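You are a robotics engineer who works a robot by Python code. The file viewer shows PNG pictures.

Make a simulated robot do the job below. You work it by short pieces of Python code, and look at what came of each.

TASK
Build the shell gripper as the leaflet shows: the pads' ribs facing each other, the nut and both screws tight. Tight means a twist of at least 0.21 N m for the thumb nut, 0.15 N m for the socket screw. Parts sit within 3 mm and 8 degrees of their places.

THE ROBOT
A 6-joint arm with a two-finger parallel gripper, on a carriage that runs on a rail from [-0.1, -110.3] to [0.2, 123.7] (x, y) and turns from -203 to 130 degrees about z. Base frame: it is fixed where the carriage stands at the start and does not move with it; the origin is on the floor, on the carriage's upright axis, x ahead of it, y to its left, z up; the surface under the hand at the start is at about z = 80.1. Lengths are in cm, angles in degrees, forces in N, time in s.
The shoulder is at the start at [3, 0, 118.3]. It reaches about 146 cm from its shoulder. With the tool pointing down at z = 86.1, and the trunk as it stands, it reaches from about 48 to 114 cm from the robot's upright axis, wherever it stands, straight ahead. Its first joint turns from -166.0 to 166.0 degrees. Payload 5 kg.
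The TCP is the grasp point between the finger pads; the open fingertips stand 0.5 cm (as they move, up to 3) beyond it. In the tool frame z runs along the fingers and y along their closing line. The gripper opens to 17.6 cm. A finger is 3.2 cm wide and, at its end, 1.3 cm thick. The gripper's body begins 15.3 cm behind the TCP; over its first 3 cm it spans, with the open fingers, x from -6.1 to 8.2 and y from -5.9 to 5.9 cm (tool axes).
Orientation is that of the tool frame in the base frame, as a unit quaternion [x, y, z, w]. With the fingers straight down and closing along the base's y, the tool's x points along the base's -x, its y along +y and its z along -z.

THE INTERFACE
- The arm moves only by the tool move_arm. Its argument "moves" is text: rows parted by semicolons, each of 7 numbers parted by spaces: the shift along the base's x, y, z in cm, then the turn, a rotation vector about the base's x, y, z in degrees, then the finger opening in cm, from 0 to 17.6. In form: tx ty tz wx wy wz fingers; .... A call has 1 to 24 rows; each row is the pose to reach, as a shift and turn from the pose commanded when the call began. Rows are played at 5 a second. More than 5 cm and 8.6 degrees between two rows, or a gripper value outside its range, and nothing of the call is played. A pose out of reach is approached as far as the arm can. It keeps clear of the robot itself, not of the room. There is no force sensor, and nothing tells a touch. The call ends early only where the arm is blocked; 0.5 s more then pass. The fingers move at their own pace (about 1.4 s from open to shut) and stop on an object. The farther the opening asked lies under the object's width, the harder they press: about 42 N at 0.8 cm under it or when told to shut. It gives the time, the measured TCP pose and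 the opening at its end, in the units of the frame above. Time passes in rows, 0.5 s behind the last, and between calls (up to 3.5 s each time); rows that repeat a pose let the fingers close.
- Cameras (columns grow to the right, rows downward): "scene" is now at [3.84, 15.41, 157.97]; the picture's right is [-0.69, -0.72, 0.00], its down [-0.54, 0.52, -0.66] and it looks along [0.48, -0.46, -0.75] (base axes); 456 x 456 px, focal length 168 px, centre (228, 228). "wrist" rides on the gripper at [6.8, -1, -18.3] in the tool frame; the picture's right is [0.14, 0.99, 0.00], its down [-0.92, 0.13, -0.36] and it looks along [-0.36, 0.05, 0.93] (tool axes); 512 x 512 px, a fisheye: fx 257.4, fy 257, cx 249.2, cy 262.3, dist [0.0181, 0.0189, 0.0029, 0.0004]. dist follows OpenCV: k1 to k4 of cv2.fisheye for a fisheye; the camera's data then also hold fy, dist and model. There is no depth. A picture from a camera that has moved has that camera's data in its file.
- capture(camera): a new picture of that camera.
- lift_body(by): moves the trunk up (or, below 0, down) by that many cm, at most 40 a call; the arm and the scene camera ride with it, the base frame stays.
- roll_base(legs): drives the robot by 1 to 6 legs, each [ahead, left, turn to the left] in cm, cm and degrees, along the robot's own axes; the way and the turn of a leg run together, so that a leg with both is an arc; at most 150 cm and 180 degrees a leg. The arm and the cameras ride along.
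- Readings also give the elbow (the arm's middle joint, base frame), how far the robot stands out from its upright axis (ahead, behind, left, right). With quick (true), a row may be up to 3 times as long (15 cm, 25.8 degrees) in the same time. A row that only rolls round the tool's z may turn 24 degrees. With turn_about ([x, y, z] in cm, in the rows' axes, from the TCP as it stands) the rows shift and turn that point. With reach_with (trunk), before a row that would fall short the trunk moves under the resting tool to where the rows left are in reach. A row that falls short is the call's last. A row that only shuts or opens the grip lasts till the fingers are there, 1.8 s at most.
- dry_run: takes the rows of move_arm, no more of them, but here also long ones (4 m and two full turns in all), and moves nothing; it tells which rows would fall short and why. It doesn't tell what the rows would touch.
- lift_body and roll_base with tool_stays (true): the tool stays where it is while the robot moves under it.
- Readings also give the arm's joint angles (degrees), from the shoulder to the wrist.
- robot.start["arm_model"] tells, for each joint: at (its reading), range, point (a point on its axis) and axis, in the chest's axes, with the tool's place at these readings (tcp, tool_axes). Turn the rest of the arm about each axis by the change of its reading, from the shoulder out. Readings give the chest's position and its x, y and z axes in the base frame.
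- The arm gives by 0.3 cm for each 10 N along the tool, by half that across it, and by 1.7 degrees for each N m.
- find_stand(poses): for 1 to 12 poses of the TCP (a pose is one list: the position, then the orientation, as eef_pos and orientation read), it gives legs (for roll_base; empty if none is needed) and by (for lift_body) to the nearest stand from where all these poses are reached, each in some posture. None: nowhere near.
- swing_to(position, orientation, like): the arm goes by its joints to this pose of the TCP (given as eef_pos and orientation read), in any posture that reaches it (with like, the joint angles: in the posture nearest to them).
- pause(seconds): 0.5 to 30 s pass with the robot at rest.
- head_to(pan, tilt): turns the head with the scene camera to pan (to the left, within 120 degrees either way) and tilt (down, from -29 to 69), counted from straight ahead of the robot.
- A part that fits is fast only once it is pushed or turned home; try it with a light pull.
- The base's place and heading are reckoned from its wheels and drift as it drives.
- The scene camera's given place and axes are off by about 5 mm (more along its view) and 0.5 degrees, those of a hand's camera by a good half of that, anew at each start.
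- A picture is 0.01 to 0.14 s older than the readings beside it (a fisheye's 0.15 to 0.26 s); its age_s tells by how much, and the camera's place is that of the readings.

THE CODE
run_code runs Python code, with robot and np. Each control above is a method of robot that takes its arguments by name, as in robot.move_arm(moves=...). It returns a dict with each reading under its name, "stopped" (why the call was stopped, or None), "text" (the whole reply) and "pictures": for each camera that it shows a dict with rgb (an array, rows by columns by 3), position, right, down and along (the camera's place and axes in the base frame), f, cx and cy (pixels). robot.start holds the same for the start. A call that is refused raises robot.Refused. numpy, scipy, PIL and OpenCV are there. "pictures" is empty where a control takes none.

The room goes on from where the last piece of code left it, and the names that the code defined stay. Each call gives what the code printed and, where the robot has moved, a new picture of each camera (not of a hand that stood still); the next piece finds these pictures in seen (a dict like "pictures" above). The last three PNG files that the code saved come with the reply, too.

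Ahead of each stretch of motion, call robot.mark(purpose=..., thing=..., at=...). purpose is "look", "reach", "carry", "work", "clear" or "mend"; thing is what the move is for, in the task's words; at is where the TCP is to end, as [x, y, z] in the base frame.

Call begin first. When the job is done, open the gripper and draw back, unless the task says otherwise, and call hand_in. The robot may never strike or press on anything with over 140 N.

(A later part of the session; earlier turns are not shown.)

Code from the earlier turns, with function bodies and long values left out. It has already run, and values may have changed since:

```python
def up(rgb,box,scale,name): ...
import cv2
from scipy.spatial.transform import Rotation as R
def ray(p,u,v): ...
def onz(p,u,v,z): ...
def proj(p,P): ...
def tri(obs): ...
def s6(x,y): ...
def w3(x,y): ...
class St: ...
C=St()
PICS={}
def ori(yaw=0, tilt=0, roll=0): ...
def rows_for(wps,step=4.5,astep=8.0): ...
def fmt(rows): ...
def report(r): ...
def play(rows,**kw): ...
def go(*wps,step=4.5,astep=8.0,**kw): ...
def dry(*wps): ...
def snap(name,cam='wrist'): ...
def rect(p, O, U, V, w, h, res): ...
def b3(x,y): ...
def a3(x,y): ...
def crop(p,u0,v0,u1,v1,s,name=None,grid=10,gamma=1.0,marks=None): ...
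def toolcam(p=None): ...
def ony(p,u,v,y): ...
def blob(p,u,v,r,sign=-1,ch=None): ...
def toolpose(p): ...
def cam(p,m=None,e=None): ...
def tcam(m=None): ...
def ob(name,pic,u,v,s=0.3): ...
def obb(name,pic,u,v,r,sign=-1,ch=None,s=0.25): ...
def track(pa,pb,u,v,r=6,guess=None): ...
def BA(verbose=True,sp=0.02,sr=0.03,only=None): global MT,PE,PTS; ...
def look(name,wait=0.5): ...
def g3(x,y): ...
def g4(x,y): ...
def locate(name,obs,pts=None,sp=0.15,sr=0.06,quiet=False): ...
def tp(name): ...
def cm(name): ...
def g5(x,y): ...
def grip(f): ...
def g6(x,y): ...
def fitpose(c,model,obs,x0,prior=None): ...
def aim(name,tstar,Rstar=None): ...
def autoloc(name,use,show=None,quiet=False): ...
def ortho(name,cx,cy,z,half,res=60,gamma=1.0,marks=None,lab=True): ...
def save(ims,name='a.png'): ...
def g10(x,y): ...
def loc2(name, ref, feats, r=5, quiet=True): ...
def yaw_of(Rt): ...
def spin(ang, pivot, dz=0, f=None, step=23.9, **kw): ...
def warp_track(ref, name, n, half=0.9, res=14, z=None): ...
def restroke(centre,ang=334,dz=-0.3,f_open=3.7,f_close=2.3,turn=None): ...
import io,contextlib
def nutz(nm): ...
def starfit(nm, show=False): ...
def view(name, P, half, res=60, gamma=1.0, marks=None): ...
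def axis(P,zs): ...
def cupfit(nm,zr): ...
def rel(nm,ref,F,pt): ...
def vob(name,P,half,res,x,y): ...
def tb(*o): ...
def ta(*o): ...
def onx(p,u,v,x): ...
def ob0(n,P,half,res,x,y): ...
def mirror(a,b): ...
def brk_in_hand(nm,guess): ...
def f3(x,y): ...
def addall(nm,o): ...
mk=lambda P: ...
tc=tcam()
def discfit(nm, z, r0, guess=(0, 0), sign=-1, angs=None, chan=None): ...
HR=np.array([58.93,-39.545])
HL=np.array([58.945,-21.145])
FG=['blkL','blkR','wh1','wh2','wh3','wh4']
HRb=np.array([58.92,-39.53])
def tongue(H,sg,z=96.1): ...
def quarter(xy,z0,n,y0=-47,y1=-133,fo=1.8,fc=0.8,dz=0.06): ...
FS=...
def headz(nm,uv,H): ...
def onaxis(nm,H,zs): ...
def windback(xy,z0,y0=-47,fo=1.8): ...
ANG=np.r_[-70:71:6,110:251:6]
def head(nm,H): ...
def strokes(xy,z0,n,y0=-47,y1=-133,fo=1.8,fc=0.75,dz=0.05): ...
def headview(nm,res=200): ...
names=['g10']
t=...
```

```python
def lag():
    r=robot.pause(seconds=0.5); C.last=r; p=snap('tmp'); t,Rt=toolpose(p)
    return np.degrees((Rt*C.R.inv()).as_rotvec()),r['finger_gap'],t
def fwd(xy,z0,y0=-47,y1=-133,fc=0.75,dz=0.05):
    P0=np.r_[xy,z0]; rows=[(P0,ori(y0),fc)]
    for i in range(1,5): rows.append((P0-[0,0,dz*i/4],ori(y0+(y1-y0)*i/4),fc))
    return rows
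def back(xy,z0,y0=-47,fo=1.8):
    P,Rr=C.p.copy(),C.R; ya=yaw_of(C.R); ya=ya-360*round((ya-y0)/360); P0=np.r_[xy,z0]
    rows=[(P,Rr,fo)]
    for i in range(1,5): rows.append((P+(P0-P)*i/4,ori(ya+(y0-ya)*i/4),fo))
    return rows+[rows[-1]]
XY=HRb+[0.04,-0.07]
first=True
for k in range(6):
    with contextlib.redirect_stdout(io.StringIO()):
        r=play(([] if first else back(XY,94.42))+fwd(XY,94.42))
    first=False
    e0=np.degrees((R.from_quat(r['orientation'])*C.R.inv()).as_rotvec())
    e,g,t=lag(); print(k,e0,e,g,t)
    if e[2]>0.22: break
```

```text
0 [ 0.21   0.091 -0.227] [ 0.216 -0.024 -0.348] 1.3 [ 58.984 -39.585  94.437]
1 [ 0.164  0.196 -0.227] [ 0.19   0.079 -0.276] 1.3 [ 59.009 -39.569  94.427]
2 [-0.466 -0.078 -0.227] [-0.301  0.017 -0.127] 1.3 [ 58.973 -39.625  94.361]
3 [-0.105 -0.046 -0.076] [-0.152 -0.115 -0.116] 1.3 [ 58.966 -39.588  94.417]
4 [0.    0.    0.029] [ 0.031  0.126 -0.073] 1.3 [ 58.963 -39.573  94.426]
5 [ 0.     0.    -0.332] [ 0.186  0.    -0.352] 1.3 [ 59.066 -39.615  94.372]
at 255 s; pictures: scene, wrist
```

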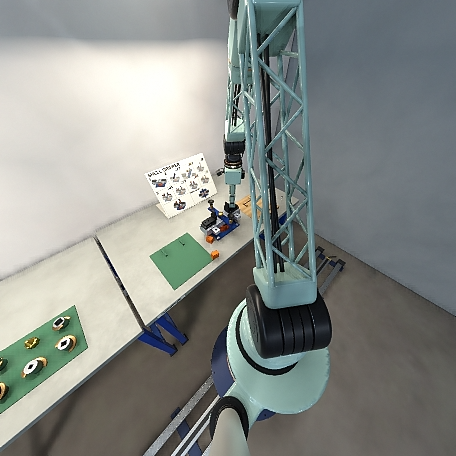

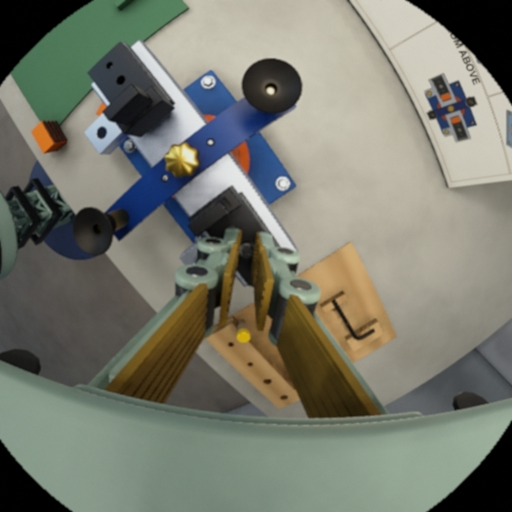

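```python
play(back(XY,94.42))
look('h2'); t,Rt,o_=autoloc('h2',FG,quiet=True); print(t,head('h2',HR))
grip(0.45); look('h3')
spin(-30,np.zeros(3),step=4)
look('h4')
save([[headview(n) for n in ('h1','h2','h3','h4')]])
save([crop(PICS[n],232,235,262,265,12,gamma=1.0) for n in ('h1','h2','h3','h4')],'b.png')
```

```text
t 256.5 pos [58.78, -39.67, 94.38] err [-0.18 -0.07 -0.04] rot err [0.046 0.105 0.332] gap 1.81 J [35.3, 37.2, 0.0, 115.2, -0.1, 27.7, 11.6] stopped None
h2 tool [ 59.007 -39.649  94.367] -cmd [ 0.047 -0.049 -0.053] read-tool [-0.227 -0.011  0.023] rot [ 0.013  0.125 -0.209] gap 1.81 J [35.3, 37.2, 0.0, 115.2, -0.2, 27.7, 12.0]
[ 58.892 -39.55   94.359] (array([-0.021,  0.018,  0.652]), (np.float64(92.14), array([0.2, 0. ])))
t 257.9 pos [58.89, -39.68, 94.33] err [-0.07 -0.08 -0.09] rot err [ 0.046  0.105 -0.18 ] gap 1.16 J [35.3, 37.2, 0.0, 115.2, -0.2, 27.8, 12.1] stopped None
h3 tool [ 58.941 -39.516  94.415] -cmd [-0.019  0.084 -0.005] read-tool [-0.051 -0.164 -0.065] rot [ 0.036  0.131 -0.254] gap 1.16 J [35.3, 37.2, 0.0, 115.2, -0.2, 27.8, 12.1]
t 260.3 pos [58.85, -39.67, 94.51] err [-0.11 -0.07  0.09] rot err [-0.037  0.322  0.486] gap 1.24 J [35.2, 37.1, 0.0, 115.2, -0.3, 27.8, 41.5] stopped None
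h4 tool [ 58.958 -39.546  94.539] -cmd [-0.002  0.054  0.119] read-tool [-0.108 -0.124 -0.029] rot [-0.065  0.185  0.138] gap 1.24 J [35.2, 37.1, 0.0, 115.2, -0.3, 27.8, 41.8]
at 261 s; pictures: scene, wrist, a.png, b.png
```

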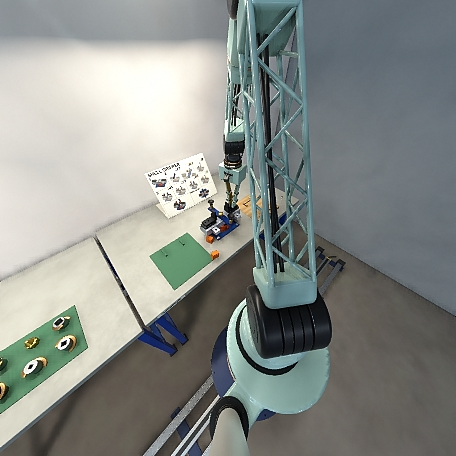

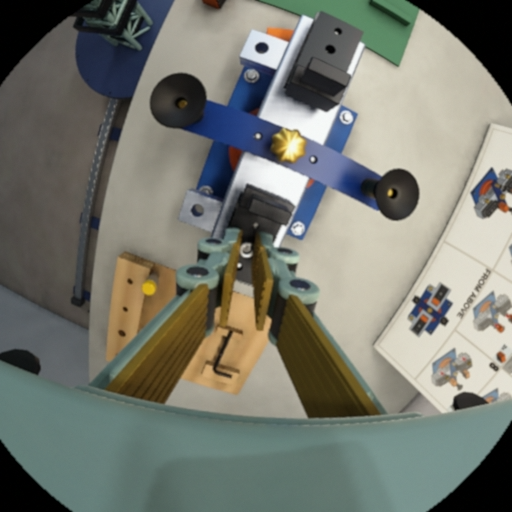

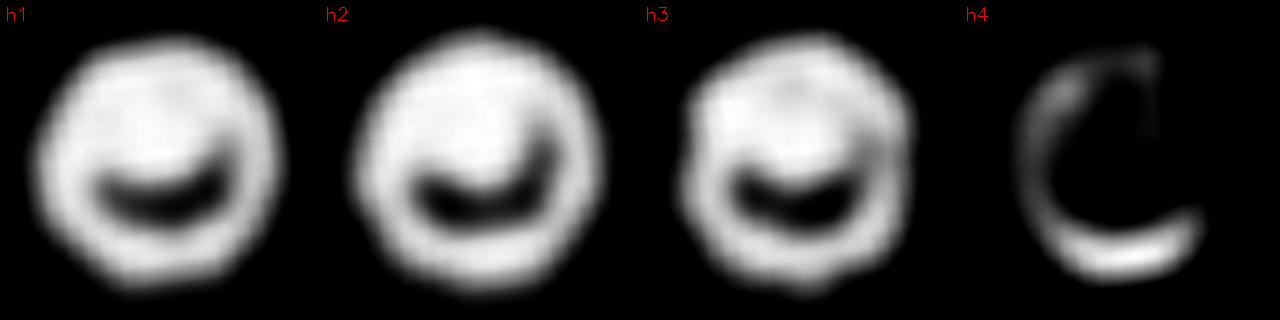

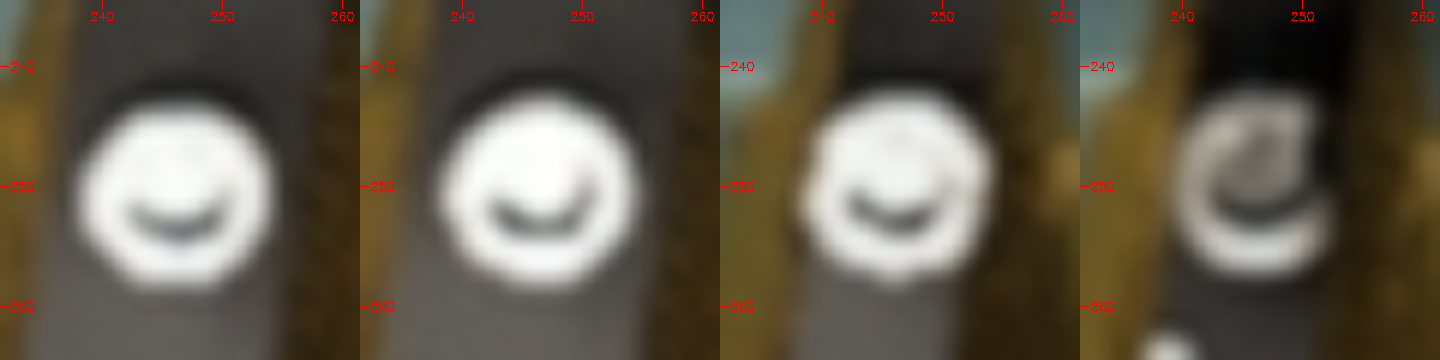

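```python
robot.mark(purpose='clear',thing='socket screw',at=[58.9,-40,98])
grip(2.0)
SB=PTS['scrB']
robot.mark(purpose='reach',thing='socket screw',at=[SB[0],SB[1],85.0])
go(([58.9,-39.8,97.5],),([55,-56,96.5],ori(-64),2.3))
look('i0')
go(([49.5,-77,92.5],ori(-50),2.5),([SB[0],SB[1],88],ori(-47),None,3.5))
p=look('i1')
crop(p,0,0,512,420,3,'a.png',grid=20,marks=[proj(cam(p),PTS[n]) for n in ('wh4','wh3','wh2','wh1','keyD','keyS','boardb','plugA','plugB','scrB')])
crop(PICS['i0'],0,0,512,420,3,'b.png',grid=20)
```

```text
t 261.6 pos [58.99, -39.65, 94.38] err [ 0.03 -0.05 -0.04] rot err [-0.108  0.232  0.325] gap 2.06 J [35.2, 37.2, 0.0, 115.2, -0.3, 27.7, 41.8] stopped None
t 263.6 pos [54.79, -55.86, 96.59] err [-0.21  0.14  0.09] rot err [-0.097  0.061 -0.108] gap 2.63 J [47.1, 39.7, 0.0, 104.3, -0.2, 36.0, 17.1] stopped None
i0 tool [ 54.813 -55.739  96.75 ] -cmd [-0.187  0.261  0.25 ] read-tool [-0.053 -0.131 -0.15 ] rot [-0.032  0.047 -0.074] gap 2.32 J [47.1, 39.7, 0.0, 104.2, -0.1, 36.1, 17.0]
t 265.9 pos [48.38, -80.83, 88.09] err [-0.138 -0.12   0.09 ] rot err [ 0.662  0.087 -0.134] gap 2.32 J [60.7, 55.8, 0.0, 78.6, 0.2, 46.1, -13.7] stopped None
i1 tool [ 48.389 -80.717  88.031] -cmd [-0.13  -0.006  0.031] read-tool [-0.009 -0.113  0.049] rot [ 0.055  0.053 -0.22 ] gap 2.32 J [60.6, 55.6, 0.0, 79.2, 0.0, 45.3, -13.4]
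at 266 s; pictures: scene, wrist, a.png, b.png
```

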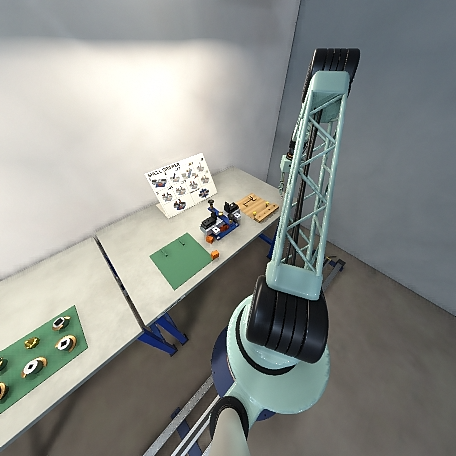

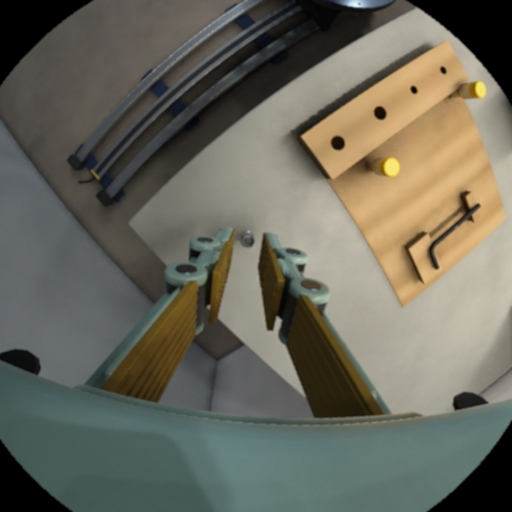

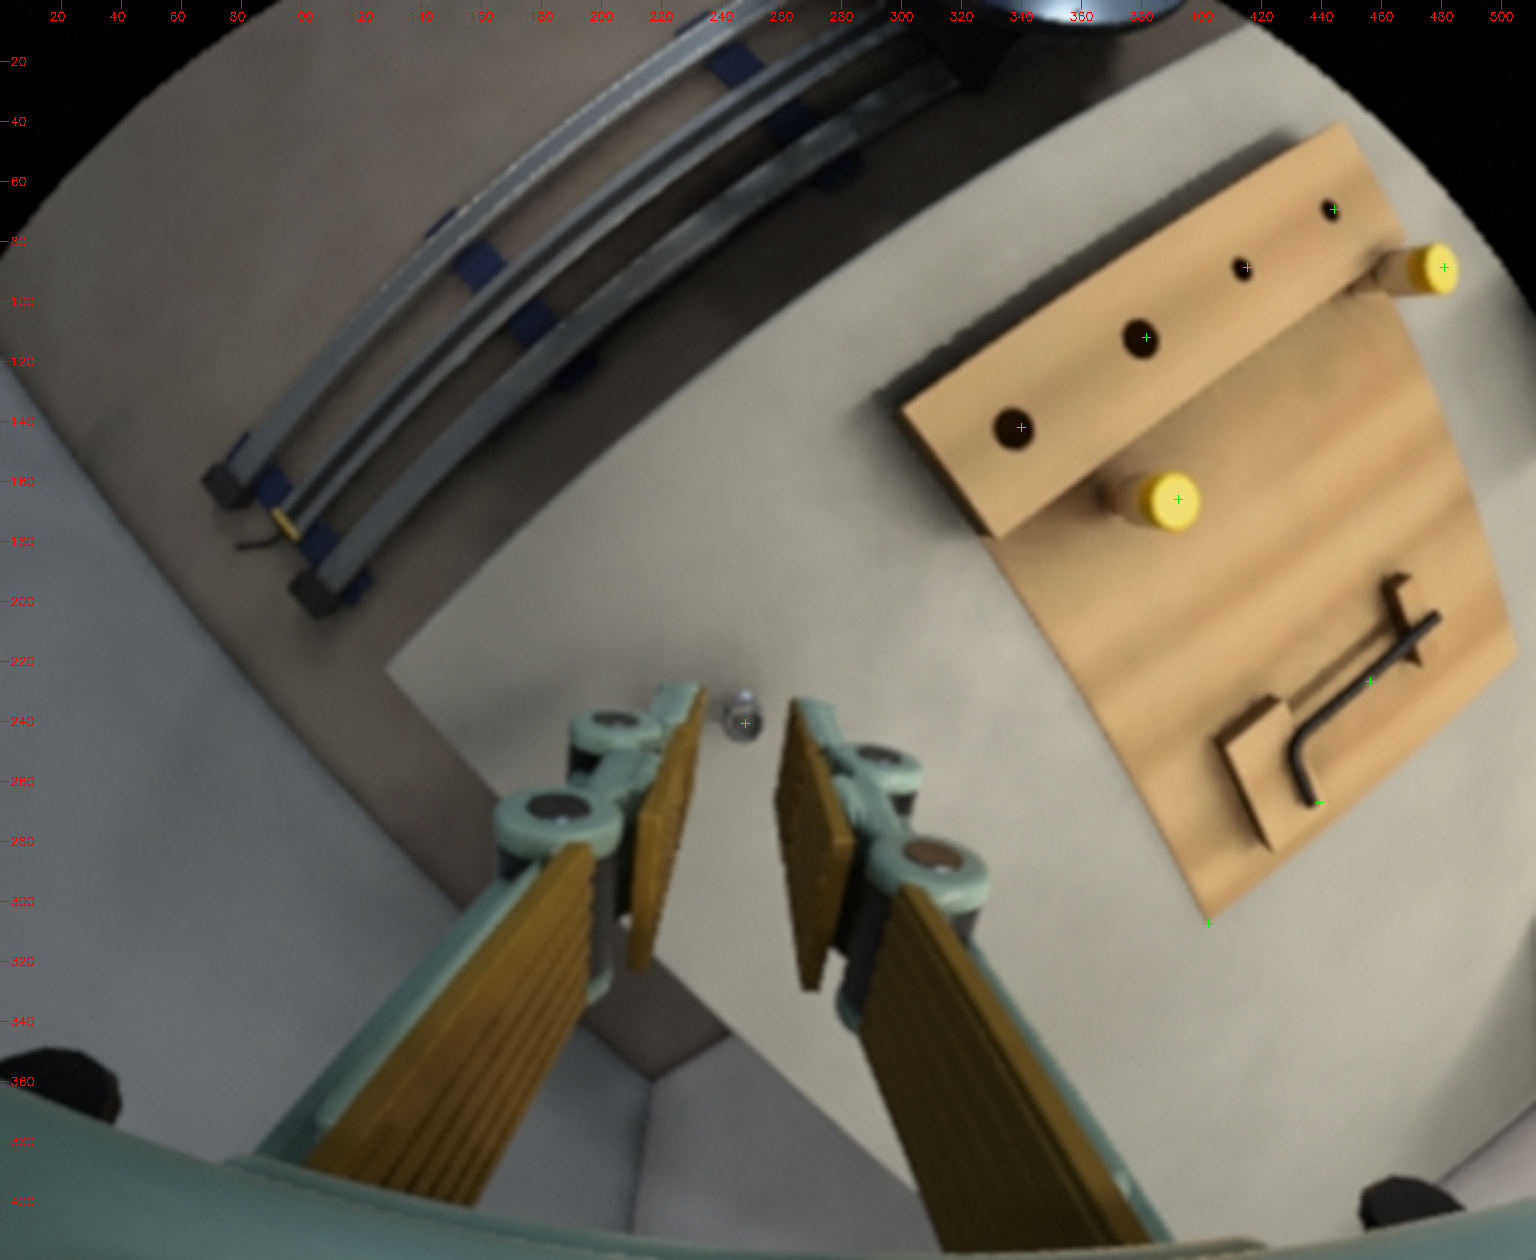

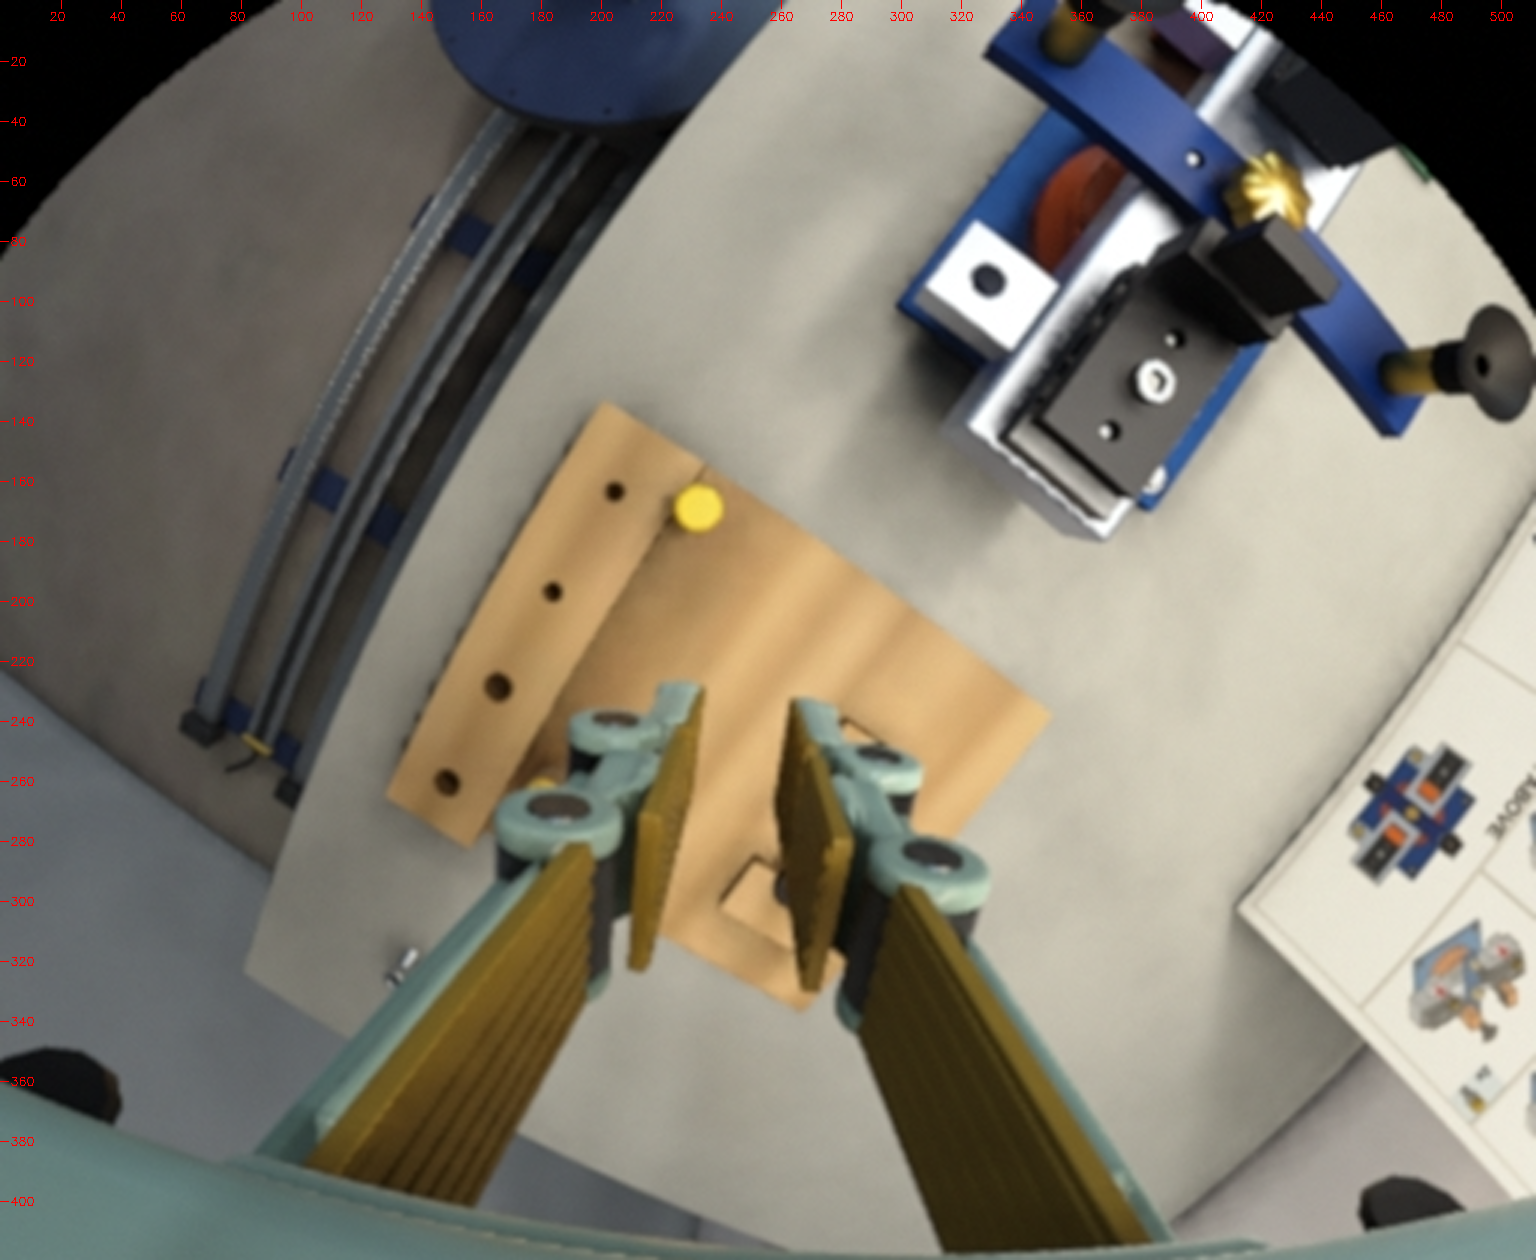

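```python
t,Rt,o_=autoloc('i0',['wh1','wh2','wh3','wh4','blkR'],quiet=True)
o_.update(bhN=(*f3(1195,160),.6),board=(*f3(1053,714),.6),plugA=(*f3(699,508),.5),leafR=(*f3(1238,908),.7))
locate('i0',o_)
ring=lambda H,r,z:[[H[0]+r*np.cos(a),H[1]+r*np.sin(a),z] for a in np.linspace(0,6.283,9)]
v1=view('i0',[*HR,91.8],2.6,130,0.7,ring(HR,.65,92.15)+[[HR[0],HR[1]+s*2,91.35] for s in (-1,1)])
t,Rt,o_=autoloc('i1',['wh1','wh2','wh3','wh4'],quiet=True)
o_.update(boardb=(*f3(1207,919),.7),plugB=(*f3(1175,501),.5),keyS=(*f3(1314,805),.6))
t,Rt=locate('i1',o_); print(t-C.p)
v2=crop(PICS['i1'],222,212,274,264,13,gamma=0.8,marks=[proj(cm('i1'),x) for x in ring(SB,.65,82.78)])
save([v1,v2])
```

```text
i0 e [ 0.034 -0.06  -0.098 -0.006 -0.002 -0.029] tool [ 54.847 -55.799  96.652] res {'wh1': [0.1, 0.0], 'wh2': [0.1, 0.0], 'wh3': [-0.0, -0.1], 'wh4': [-0.1, -0.1], 'blkR': [0.1, 0.0], 'bhN': [-0.4, -0.3], 'board': [-0.8, 0.5], 'plugA': [0.1, 0.0], 'leafR': [-0.6, 0.8]}
i1 e [ 0.023  0.176  0.074 -0.001 -0.001 -0.004] tool [ 48.412 -80.541  88.105] res {'wh1': [0.4, -0.0], 'wh2': [0.2, 0.1], 'wh3': [0.0, -0.1], 'wh4': [-0.2, -0.1], 'boardb': [-0.9, 1.9], 'plugB': [-1.0, 0.1], 'keyS': [0.2, -0.5]}
[-0.107  0.17   0.105]
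at 266 s; pictures: a.png
```

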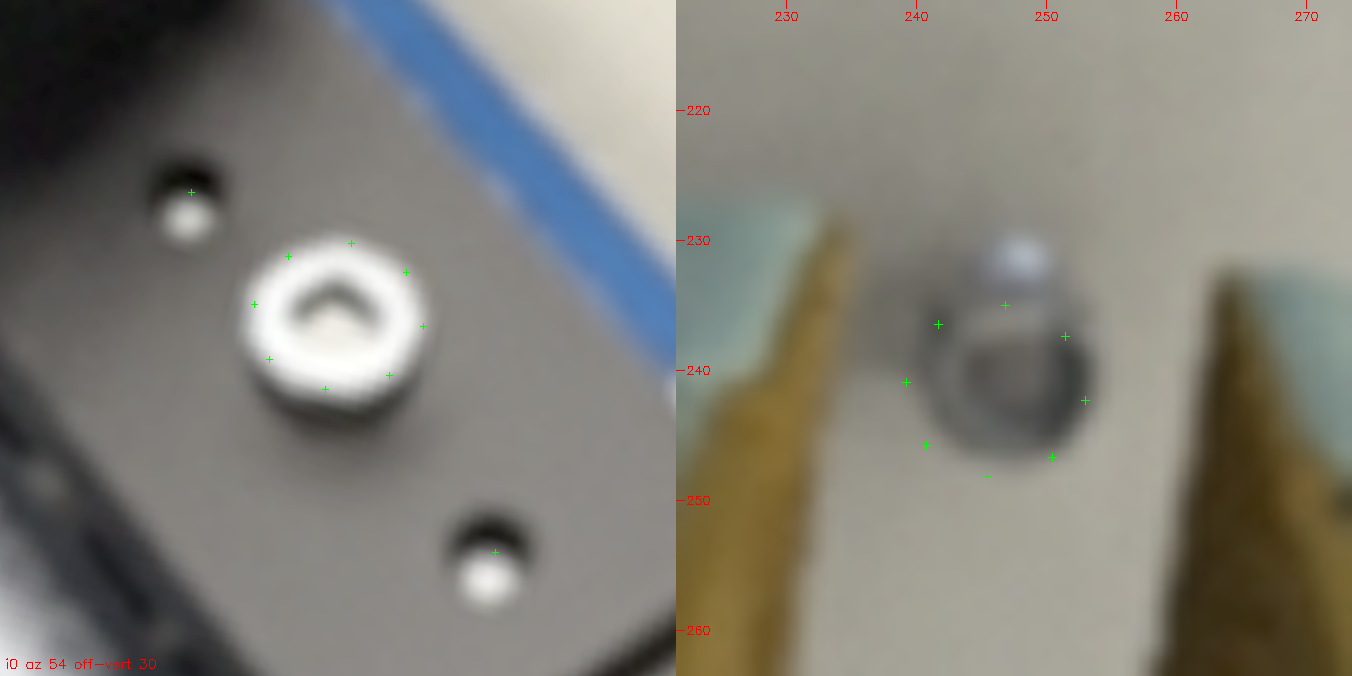

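```python
SB=onz(cm('i1'),247.1,240.6,82.78); print(SB)
q=aim('i1',[SB[0],SB[1],85.0])[0]
go((q+[-0.02,0.06,0.05],None,2.0,1.7))
p=look('i2'); t,Rt=loc2('i2','i1',['wh1','wh4','wh3','wh2','plugB','boardb','keyS']); print(t,t-C.p,Rt.inv().apply(SB-t))
save([crop(p,222,222,274,274,13,gamma=0.8,marks=[proj(cm('i2'),x) for x in ring(SB,.65,82.78)])])
```

```text
[ 48.506 -80.576  82.78 ]
t 267.4 pos [48.59, -80.72, 84.86] err [-0.003 -0.034 -0.085] rot err [ 0.     0.    -0.134] gap 2.0 J [60.5, 57.5, 0.0, 79.4, -0.1, 43.2, -13.3] stopped None
i2 tool [ 48.453 -80.623  84.79 ] -cmd [-0.14   0.063 -0.155] read-tool [ 0.127 -0.087  0.09 ] rot [ 0.006  0.101 -0.224] gap 2.0 J [60.5, 57.5, 0.0, 79.4, -0.1, 43.2, -13.3]
[ 48.487 -80.456  84.906] [-0.105  0.23  -0.039] [-0.104 -0.065  2.126]
at 268 s; pictures: scene, wrist, a.png
```

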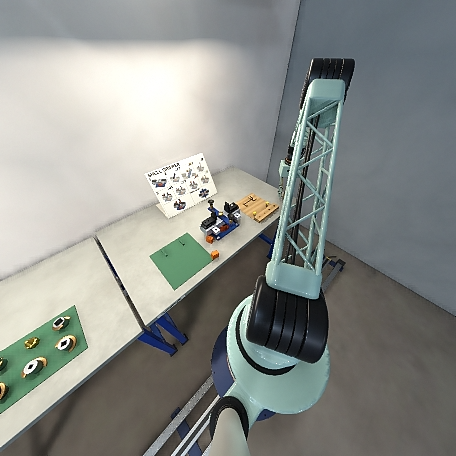

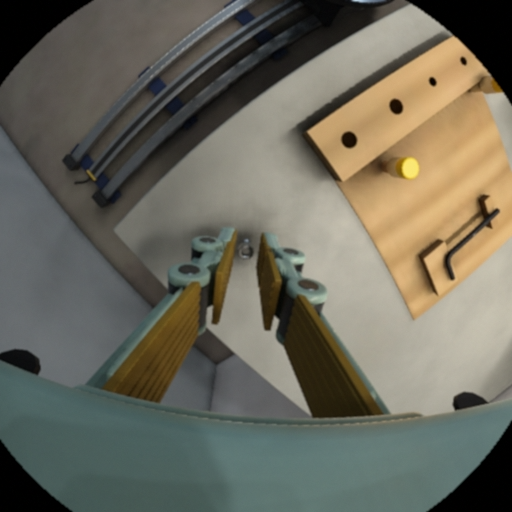

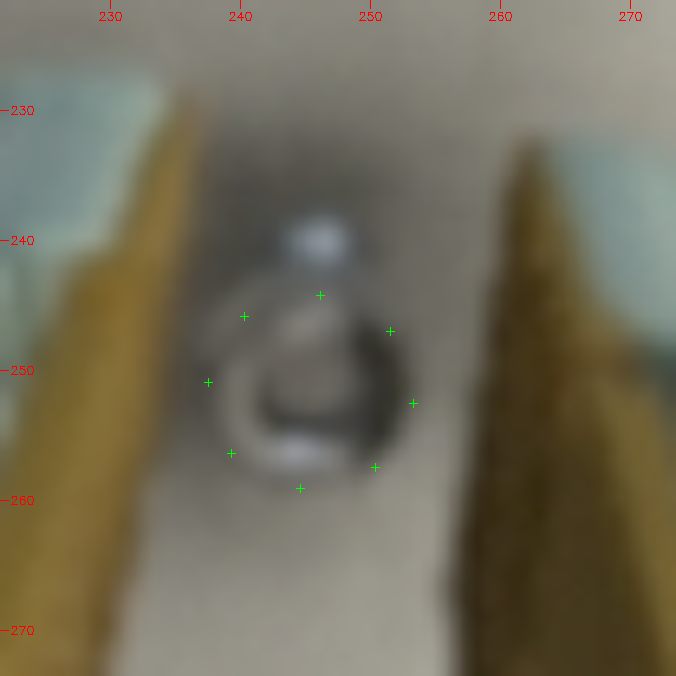

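```python
go((None,None,1.5),(None,None,0.45))
SCR=np.array([-0.08,0.0,4.98]); HLb=np.array([58.95,-21.13])
robot.mark(purpose='carry',thing='socket screw',at=[58.95,-21.13,95])
Rs=ori(-47); ts=np.r_[HLb,92.0]-Rs.apply(SCR)
go((C.p+[0,0,4.4],),([50.5,-70,96],),([56,-44,102.6],),([58.6,-23,102.6],),(ts+[-0.02,-0.08,3],),(ts+[-0.02,-0.08,0],None,None,1.6))
p=look('i3')
crop(p,0,0,512,420,3,'a.png',grid=20,marks=[proj(cam(p),PTS[n]) for n in ('blkL','blkR','boltR','boltL','plateL','plateR','matc','matd','wh4','wh3','wh2','bhN','bhF','board','plugA','p1a','p1b','p1c','p2a','p2d','leafL')])
```

```text
t 269.0 pos [48.58, -80.71, 84.87] err [-0.013 -0.024 -0.075] rot err [ 0.     0.    -0.134] gap 1.29 J [60.5, 57.5, 0.0, 79.4, -0.1, 43.2, -13.3] stopped None
t 273.3 pos [58.82, -21.38, 97.04] err [-0.055 -0.229  0.06 ] rot err [ 0.     0.    -0.134] gap 1.29 J [20.9, 30.7, 0.0, 126.0, 0.1, 23.4, 26.2] stopped None
i3 tool [ 58.789 -21.156  97.207] -cmd [-0.086 -0.004  0.227] read-tool [ 0.021 -0.204 -0.167] rot [-0.097  0.113 -0.227] gap 1.29 J [20.9, 30.7, 0.0, 126.0, 0.0, 23.3, 26.3]
at 274 s; pictures: scene, wrist, a.png
```

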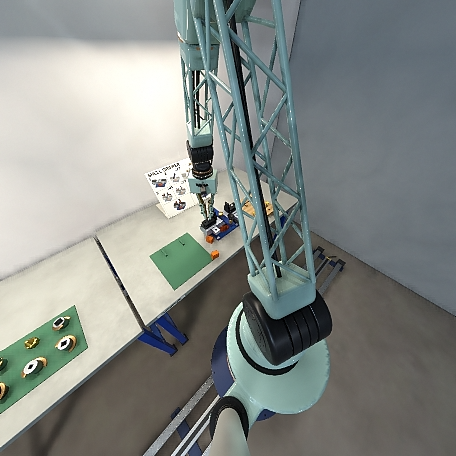

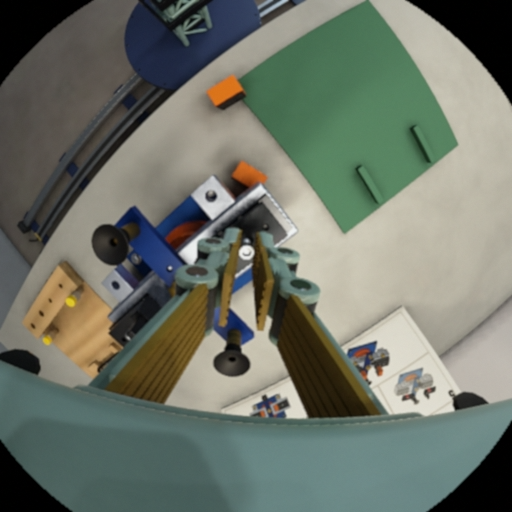

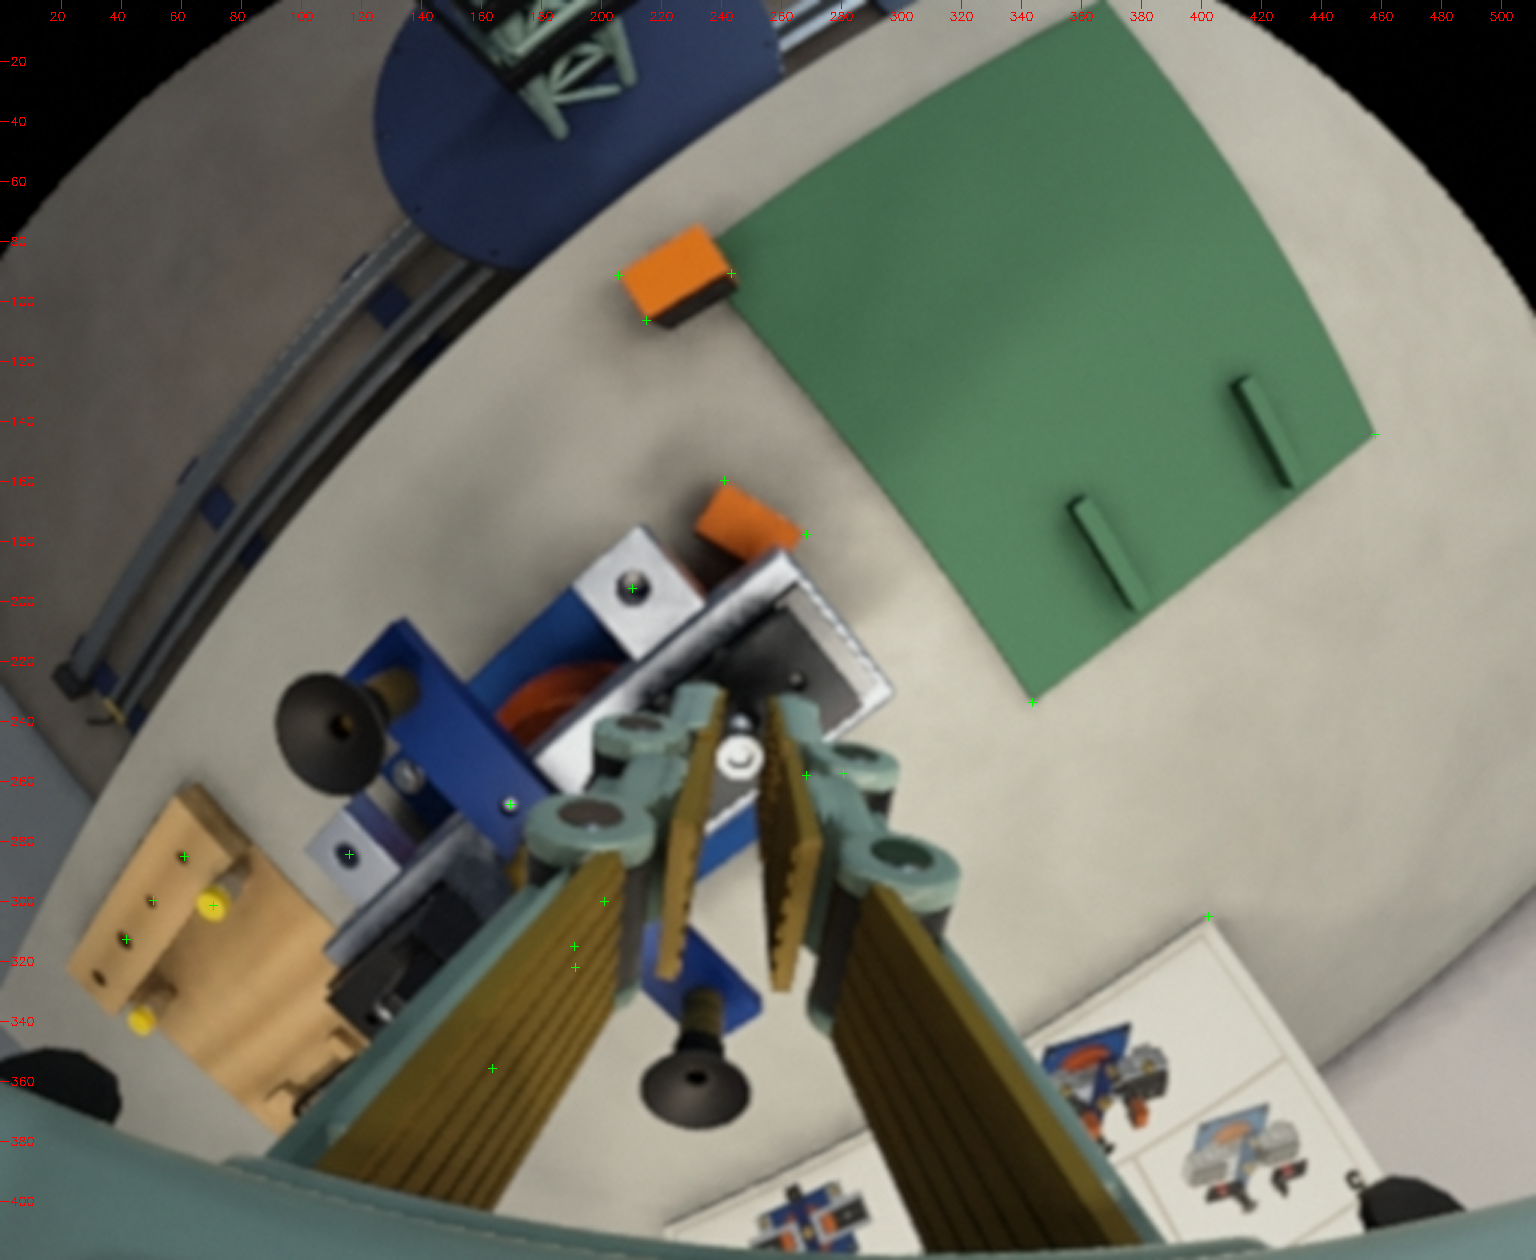

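```python
p=PICS['i3']
t,Rt,o_=autoloc('i3',['blkR','wh2','wh3','wh4'],quiet=True)
o_.update(blkL=(*f3(632,587),.35),bhN=(*f3(509,805),.4),matc=(*f3(1033,700),.6),matd=(*f3(1376,435),.6),leafL=(*f3(1211,918),.7),plugA=(*f3(212,904),.6),p1a=(*f3(619,277),.7),p1c=(*f3(733,272),.7),p2a=(*f3(723,482),.7),slLa=(*f3(796,581),.8),slLb=(*f3(877,690),.8))
t,Rt=locate('i3',o_)
h=discfit('i3',2.13,0.63,guess=(-0.08,0),angs=np.r_[-50:51:6,130:231:6]); print(h)
SCR=np.array([h[0]+0.01,h[1],4.98])
print('tip',t+Rt.apply(SCR),'true-cmd',t-C.p,'pin hole',onz(cm('i3'),*f3(797,680),91.38))
save([crop(p,225,215,280,270,14,gamma=0.5,marks=[proj(cm('i3'),x) for x in ring(HLb,.44,91.38)]),crop(p,225,215,280,270,14,gamma=0.5,marks=[proj(tc,SCR+[0.39*np.cos(a),0.39*np.sin(a),0]) for a in np.radians([-80,-40,0,40,80])])])
```

```text
i3 e [-0.001  0.004 -0.115  0.04   0.007  0.006] tool [ 58.788 -21.152  97.092] res {'blkR': [-0.1, -0.0], 'wh2': [0.2, -0.2], 'wh3': [0.1, -0.2], 'wh4': [0.1, -0.1], 'blkL': [-0.1, 0.6], 'bhN': [-0.0, 0.2], 'matc': [-0.1, 1.0], 'matd': [0.0, -0.4], 'leafL': [-0.8, -0.3], 'plugA': [-0.3, 0.7], 'p1a': [-0.4, -0.9], 'p1c': [-0.8, 0.1], 'p2a': [0.4, -0.5], 'slLa': [1.4, 0.1], 'slLb': [0.8, -2.1]}
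[-0.133  0.008  0.64 ]
tip [ 58.867 -21.241  92.112] true-cmd [-0.087 -0.     0.112] pin hole [ 58.928 -19.059  91.38 ]
at 274 s; pictures: a.png
```

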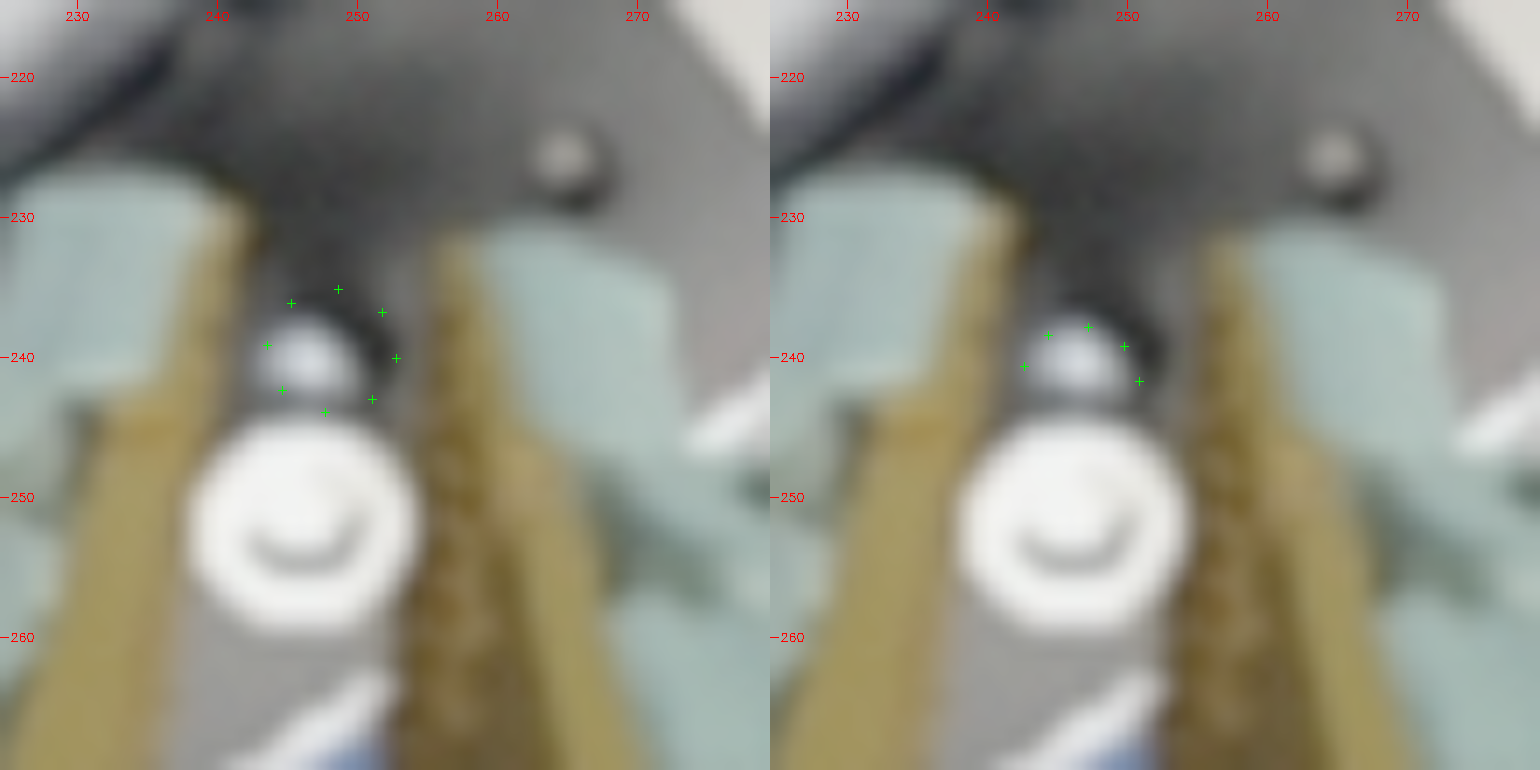

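```python
SCR=np.array([-0.12,-0.035,4.98])
FI=['blkL','blkR','wh2','wh3','wh4','bhN','matc','matd','leafL','plugA','p1a','p1c','p2a','slLb']
q=C.p+[0.08,0.13,0]
go((q+[0,0,-0.35],),(q+[0,0,-0.6],),(q+[0,0,-1.05],))
look('i4'); t=rel('i4','i3',FI,SCR); print(discfit('i4',2.13,0.63,guess=(-0.08,0),angs=np.r_[-50:51:6,130:231:6]))
```

```text
t 274.7 pos [59.0, -20.99, 96.15] err [0.045 0.031 0.22 ] rot err [ 0.     0.    -0.134] gap 1.29 J [20.6, 31.7, 0.0, 126.2, 0.0, 22.2, 26.6] stopped None
i4 tool [ 58.998 -20.886  96.025] -cmd [0.042 0.135 0.095] read-tool [ 0.002 -0.104  0.145] rot [-0.011  0.061 -0.202] gap 1.29 J [20.6, 31.7, 0.0, 126.2, 0.0, 22.2, 26.5]
i4 part [ 58.942 -21.035  91.055] true-cmd [-0.063  0.101  0.105] rot [-0.032  0.075 -0.216]
[-0.134  0.007  0.638]
at 275 s; pictures: scene, wrist
```

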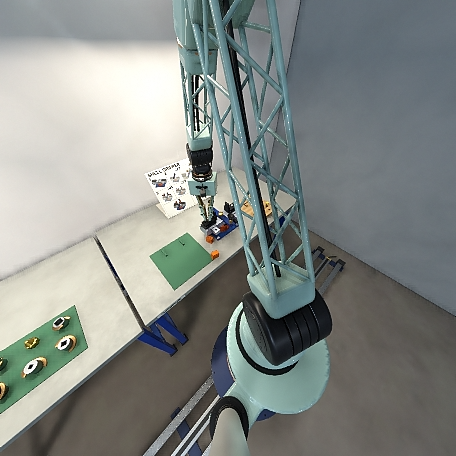

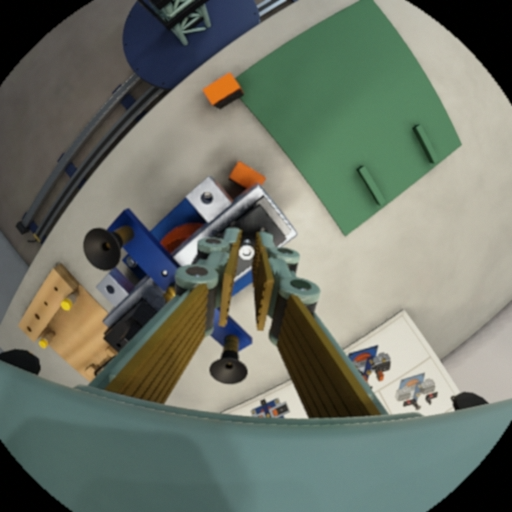

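```python
q=C.p+[0.0,-0.07,0]
go((q+[0,0,-0.6],),(q+[0,0,-1.3],))
look('i5'); t=rel('i5','i3',FI,SCR)
if 89.75<(t+C.R.apply(SCR))[2]<90.15:
    robot.mark(purpose='work',thing='socket screw',at=[58.95,-21.13,94.5])
    spin(-84,np.array([-0.12,-0.01,0]),dz=0.0)
    p=look('i6')
    crop(p,0,0,512,420,3,'a.png',grid=20,marks=[proj(cam(p),PTS[n]) for n in ('blkL','blkR','boltR','boltL','plateL','plateR','matc','matd','wh4','wh3','wh2','bhN','bhF','board','plugA','p1a','p1b','p1c','p2a','p2d','leafL')]+[proj(cam(p),x) for x in tongue(HL,-1)])
```

```text
t 275.8 pos [58.88, -21.25, 94.85] err [-0.075 -0.159  0.22 ] rot err [-0.091 -0.21  -0.18 ] gap 1.29 J [20.7, 32.7, 0.0, 126.6, 0.1, 20.5, 26.3] stopped None
i5 tool [ 58.852 -21.097  94.973] -cmd [-0.104 -0.006  0.343] read-tool [ 0.038 -0.153 -0.123] rot [ 0.057 -0.078 -0.336] gap 1.3 J [20.7, 32.7, 0.0, 126.5, 0.0, 20.8, 26.5]
i5 part [ 58.923 -21.14   89.938] true-cmd [-0.092  0.064  0.288] rot [-0.004 -0.038 -0.285]
t 277.7 pos [58.97, -21.2, 94.82] err [-0.146 -0.098  0.19 ] rot err [-0.113 -0.304  0.286] gap 1.3 J [20.6, 32.8, 0.0, 126.5, 0.0, 20.6, 110.1] stopped None
i6 tool [ 59.145 -21.248  94.697] -cmd [ 0.029 -0.146  0.067] read-tool [-0.165  0.048  0.123] rot [ 0.111 -0.035  0.041] gap 1.3 J [20.8, 32.8, 0.0, 126.4, 0.5, 20.8, 109.7]
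at 278 s; pictures: scene, wrist, a.png
```

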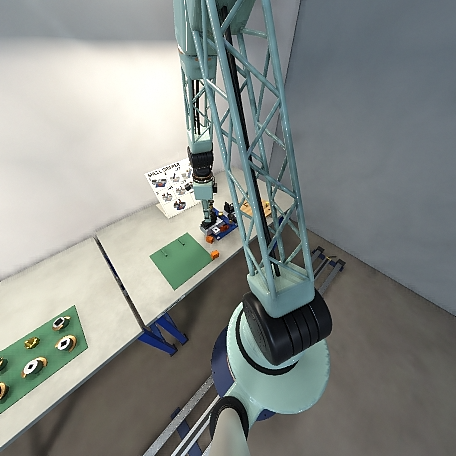

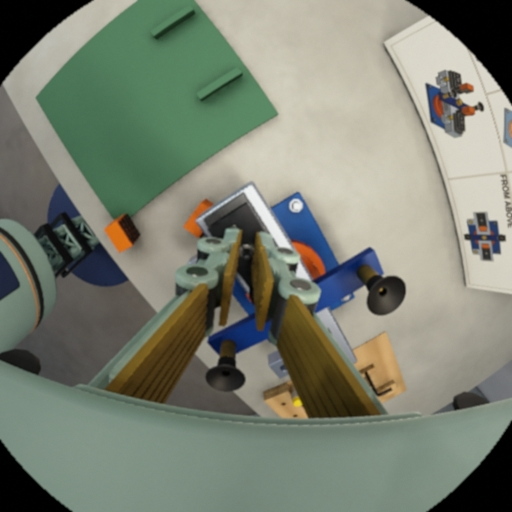

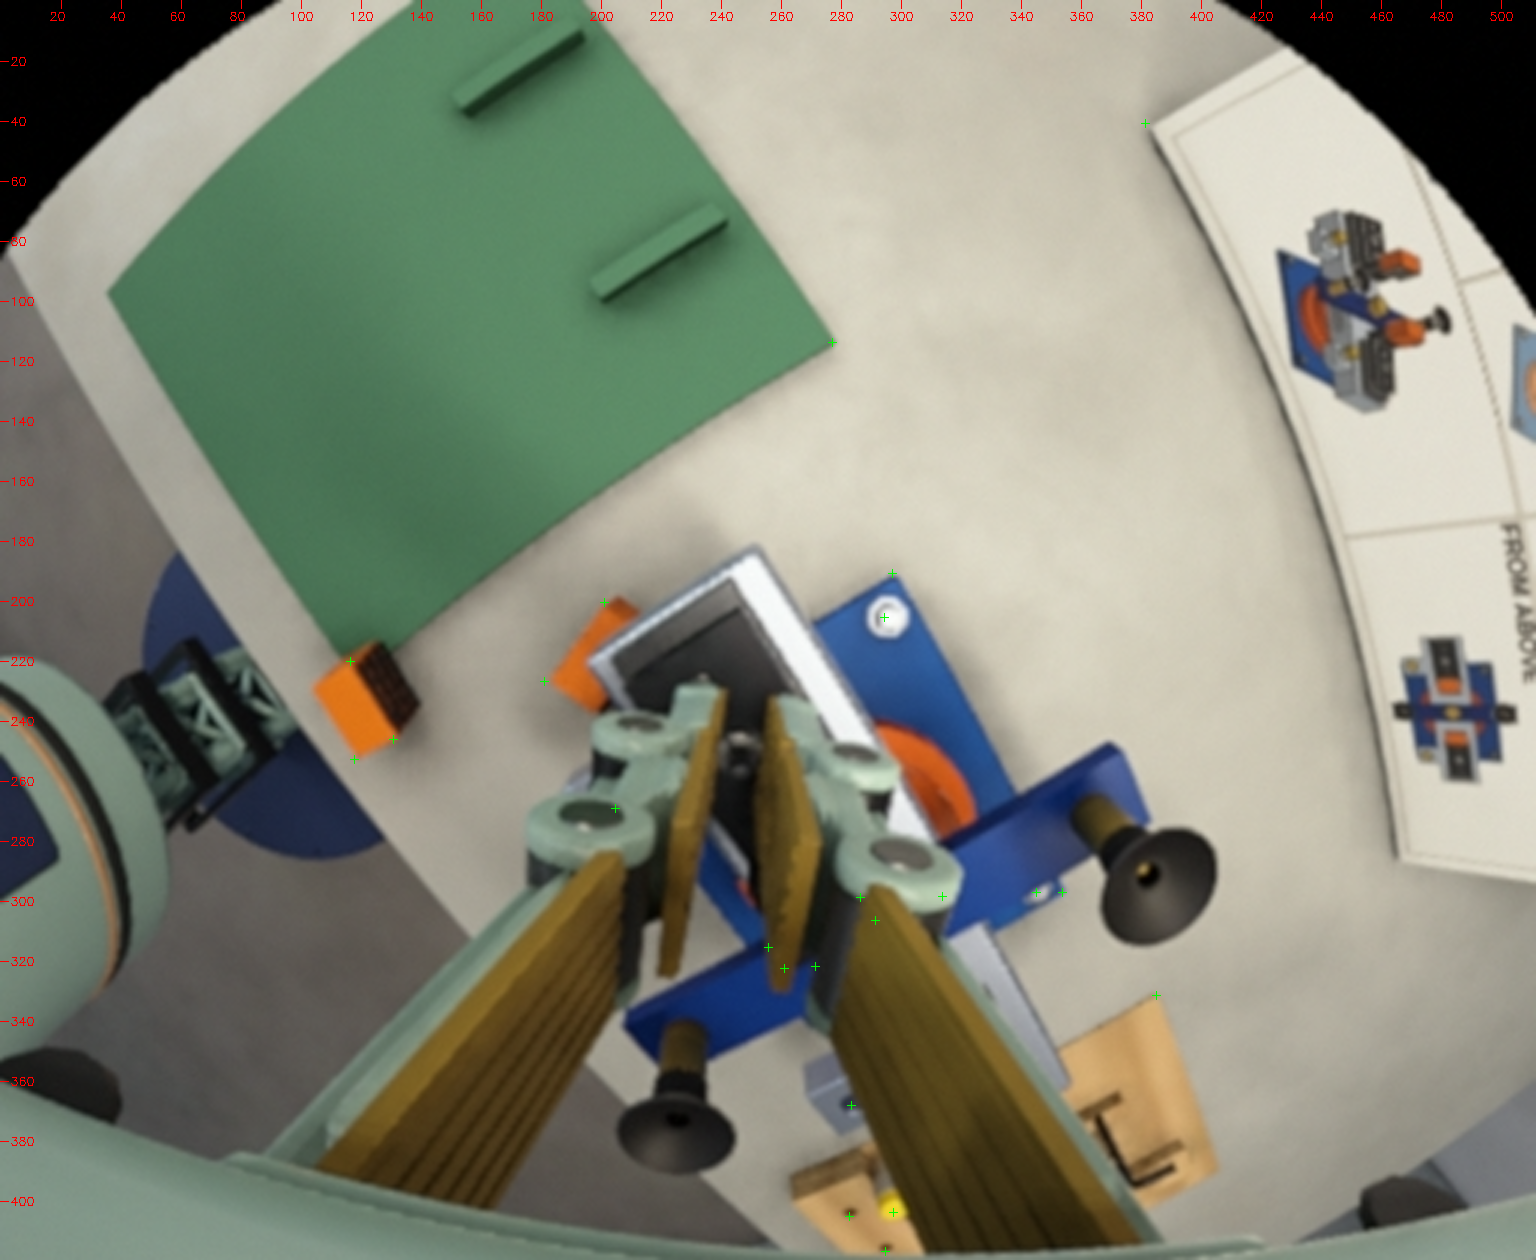

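```python
XY=HLb+[0.06,-0.08]
quarter(XY,94.68,4,dz=0.16)
quarter(XY,94.55,8,dz=0.08)
play(back(XY,94.45))
look('j0'); t,Rt=loc2('j0','i5',FI); print(t,t-C.p,head('j0',HL))
print(head('i5',HL))
```

```text
t 293.1 pos [58.9, -21.2, 94.74] err [-0.11  0.01  0.22] rot err [ 0.046 -0.105 -0.227] gap 1.18 J [20.8, 32.9, 0.0, 126.5, 0.2, 20.6, 112.3] stopped None
t 323.3 pos [58.94, -21.21, 94.55] err [-0.07 -0.    0.08] rot err [ 0.407 -0.073  0.029] gap 1.33 J [21.0, 33.1, 0.0, 126.5, 1.1, 20.5, 110.9] stopped None
t 325.3 pos [58.91, -21.23, 94.55] err [-0.1  -0.02  0.1 ] rot err [-0.151 -0.059  0.227] gap 1.8 J [20.8, 33.0, 0.0, 126.5, -0.2, 20.4, 26.1] stopped None
j0 tool [ 58.878 -21.175  94.464] -cmd [-0.132  0.035  0.014] read-tool [ 0.052 -0.055  0.086] rot [-0.048 -0.003 -0.063] gap 1.8 J [20.8, 33.0, 0.0, 126.5, -0.2, 20.4, 26.4]
[ 58.9   -21.159  94.589] [-0.11   0.051  0.139] (array([0.004, 0.067, 0.652]), (np.float64(92.32), array([-0.3, -0. ])))
(array([-0.119, -0.002,  0.658]), (np.float64(92.66), array([-0.3, -0. ])))
at 326 s; pictures: scene, wrist
```

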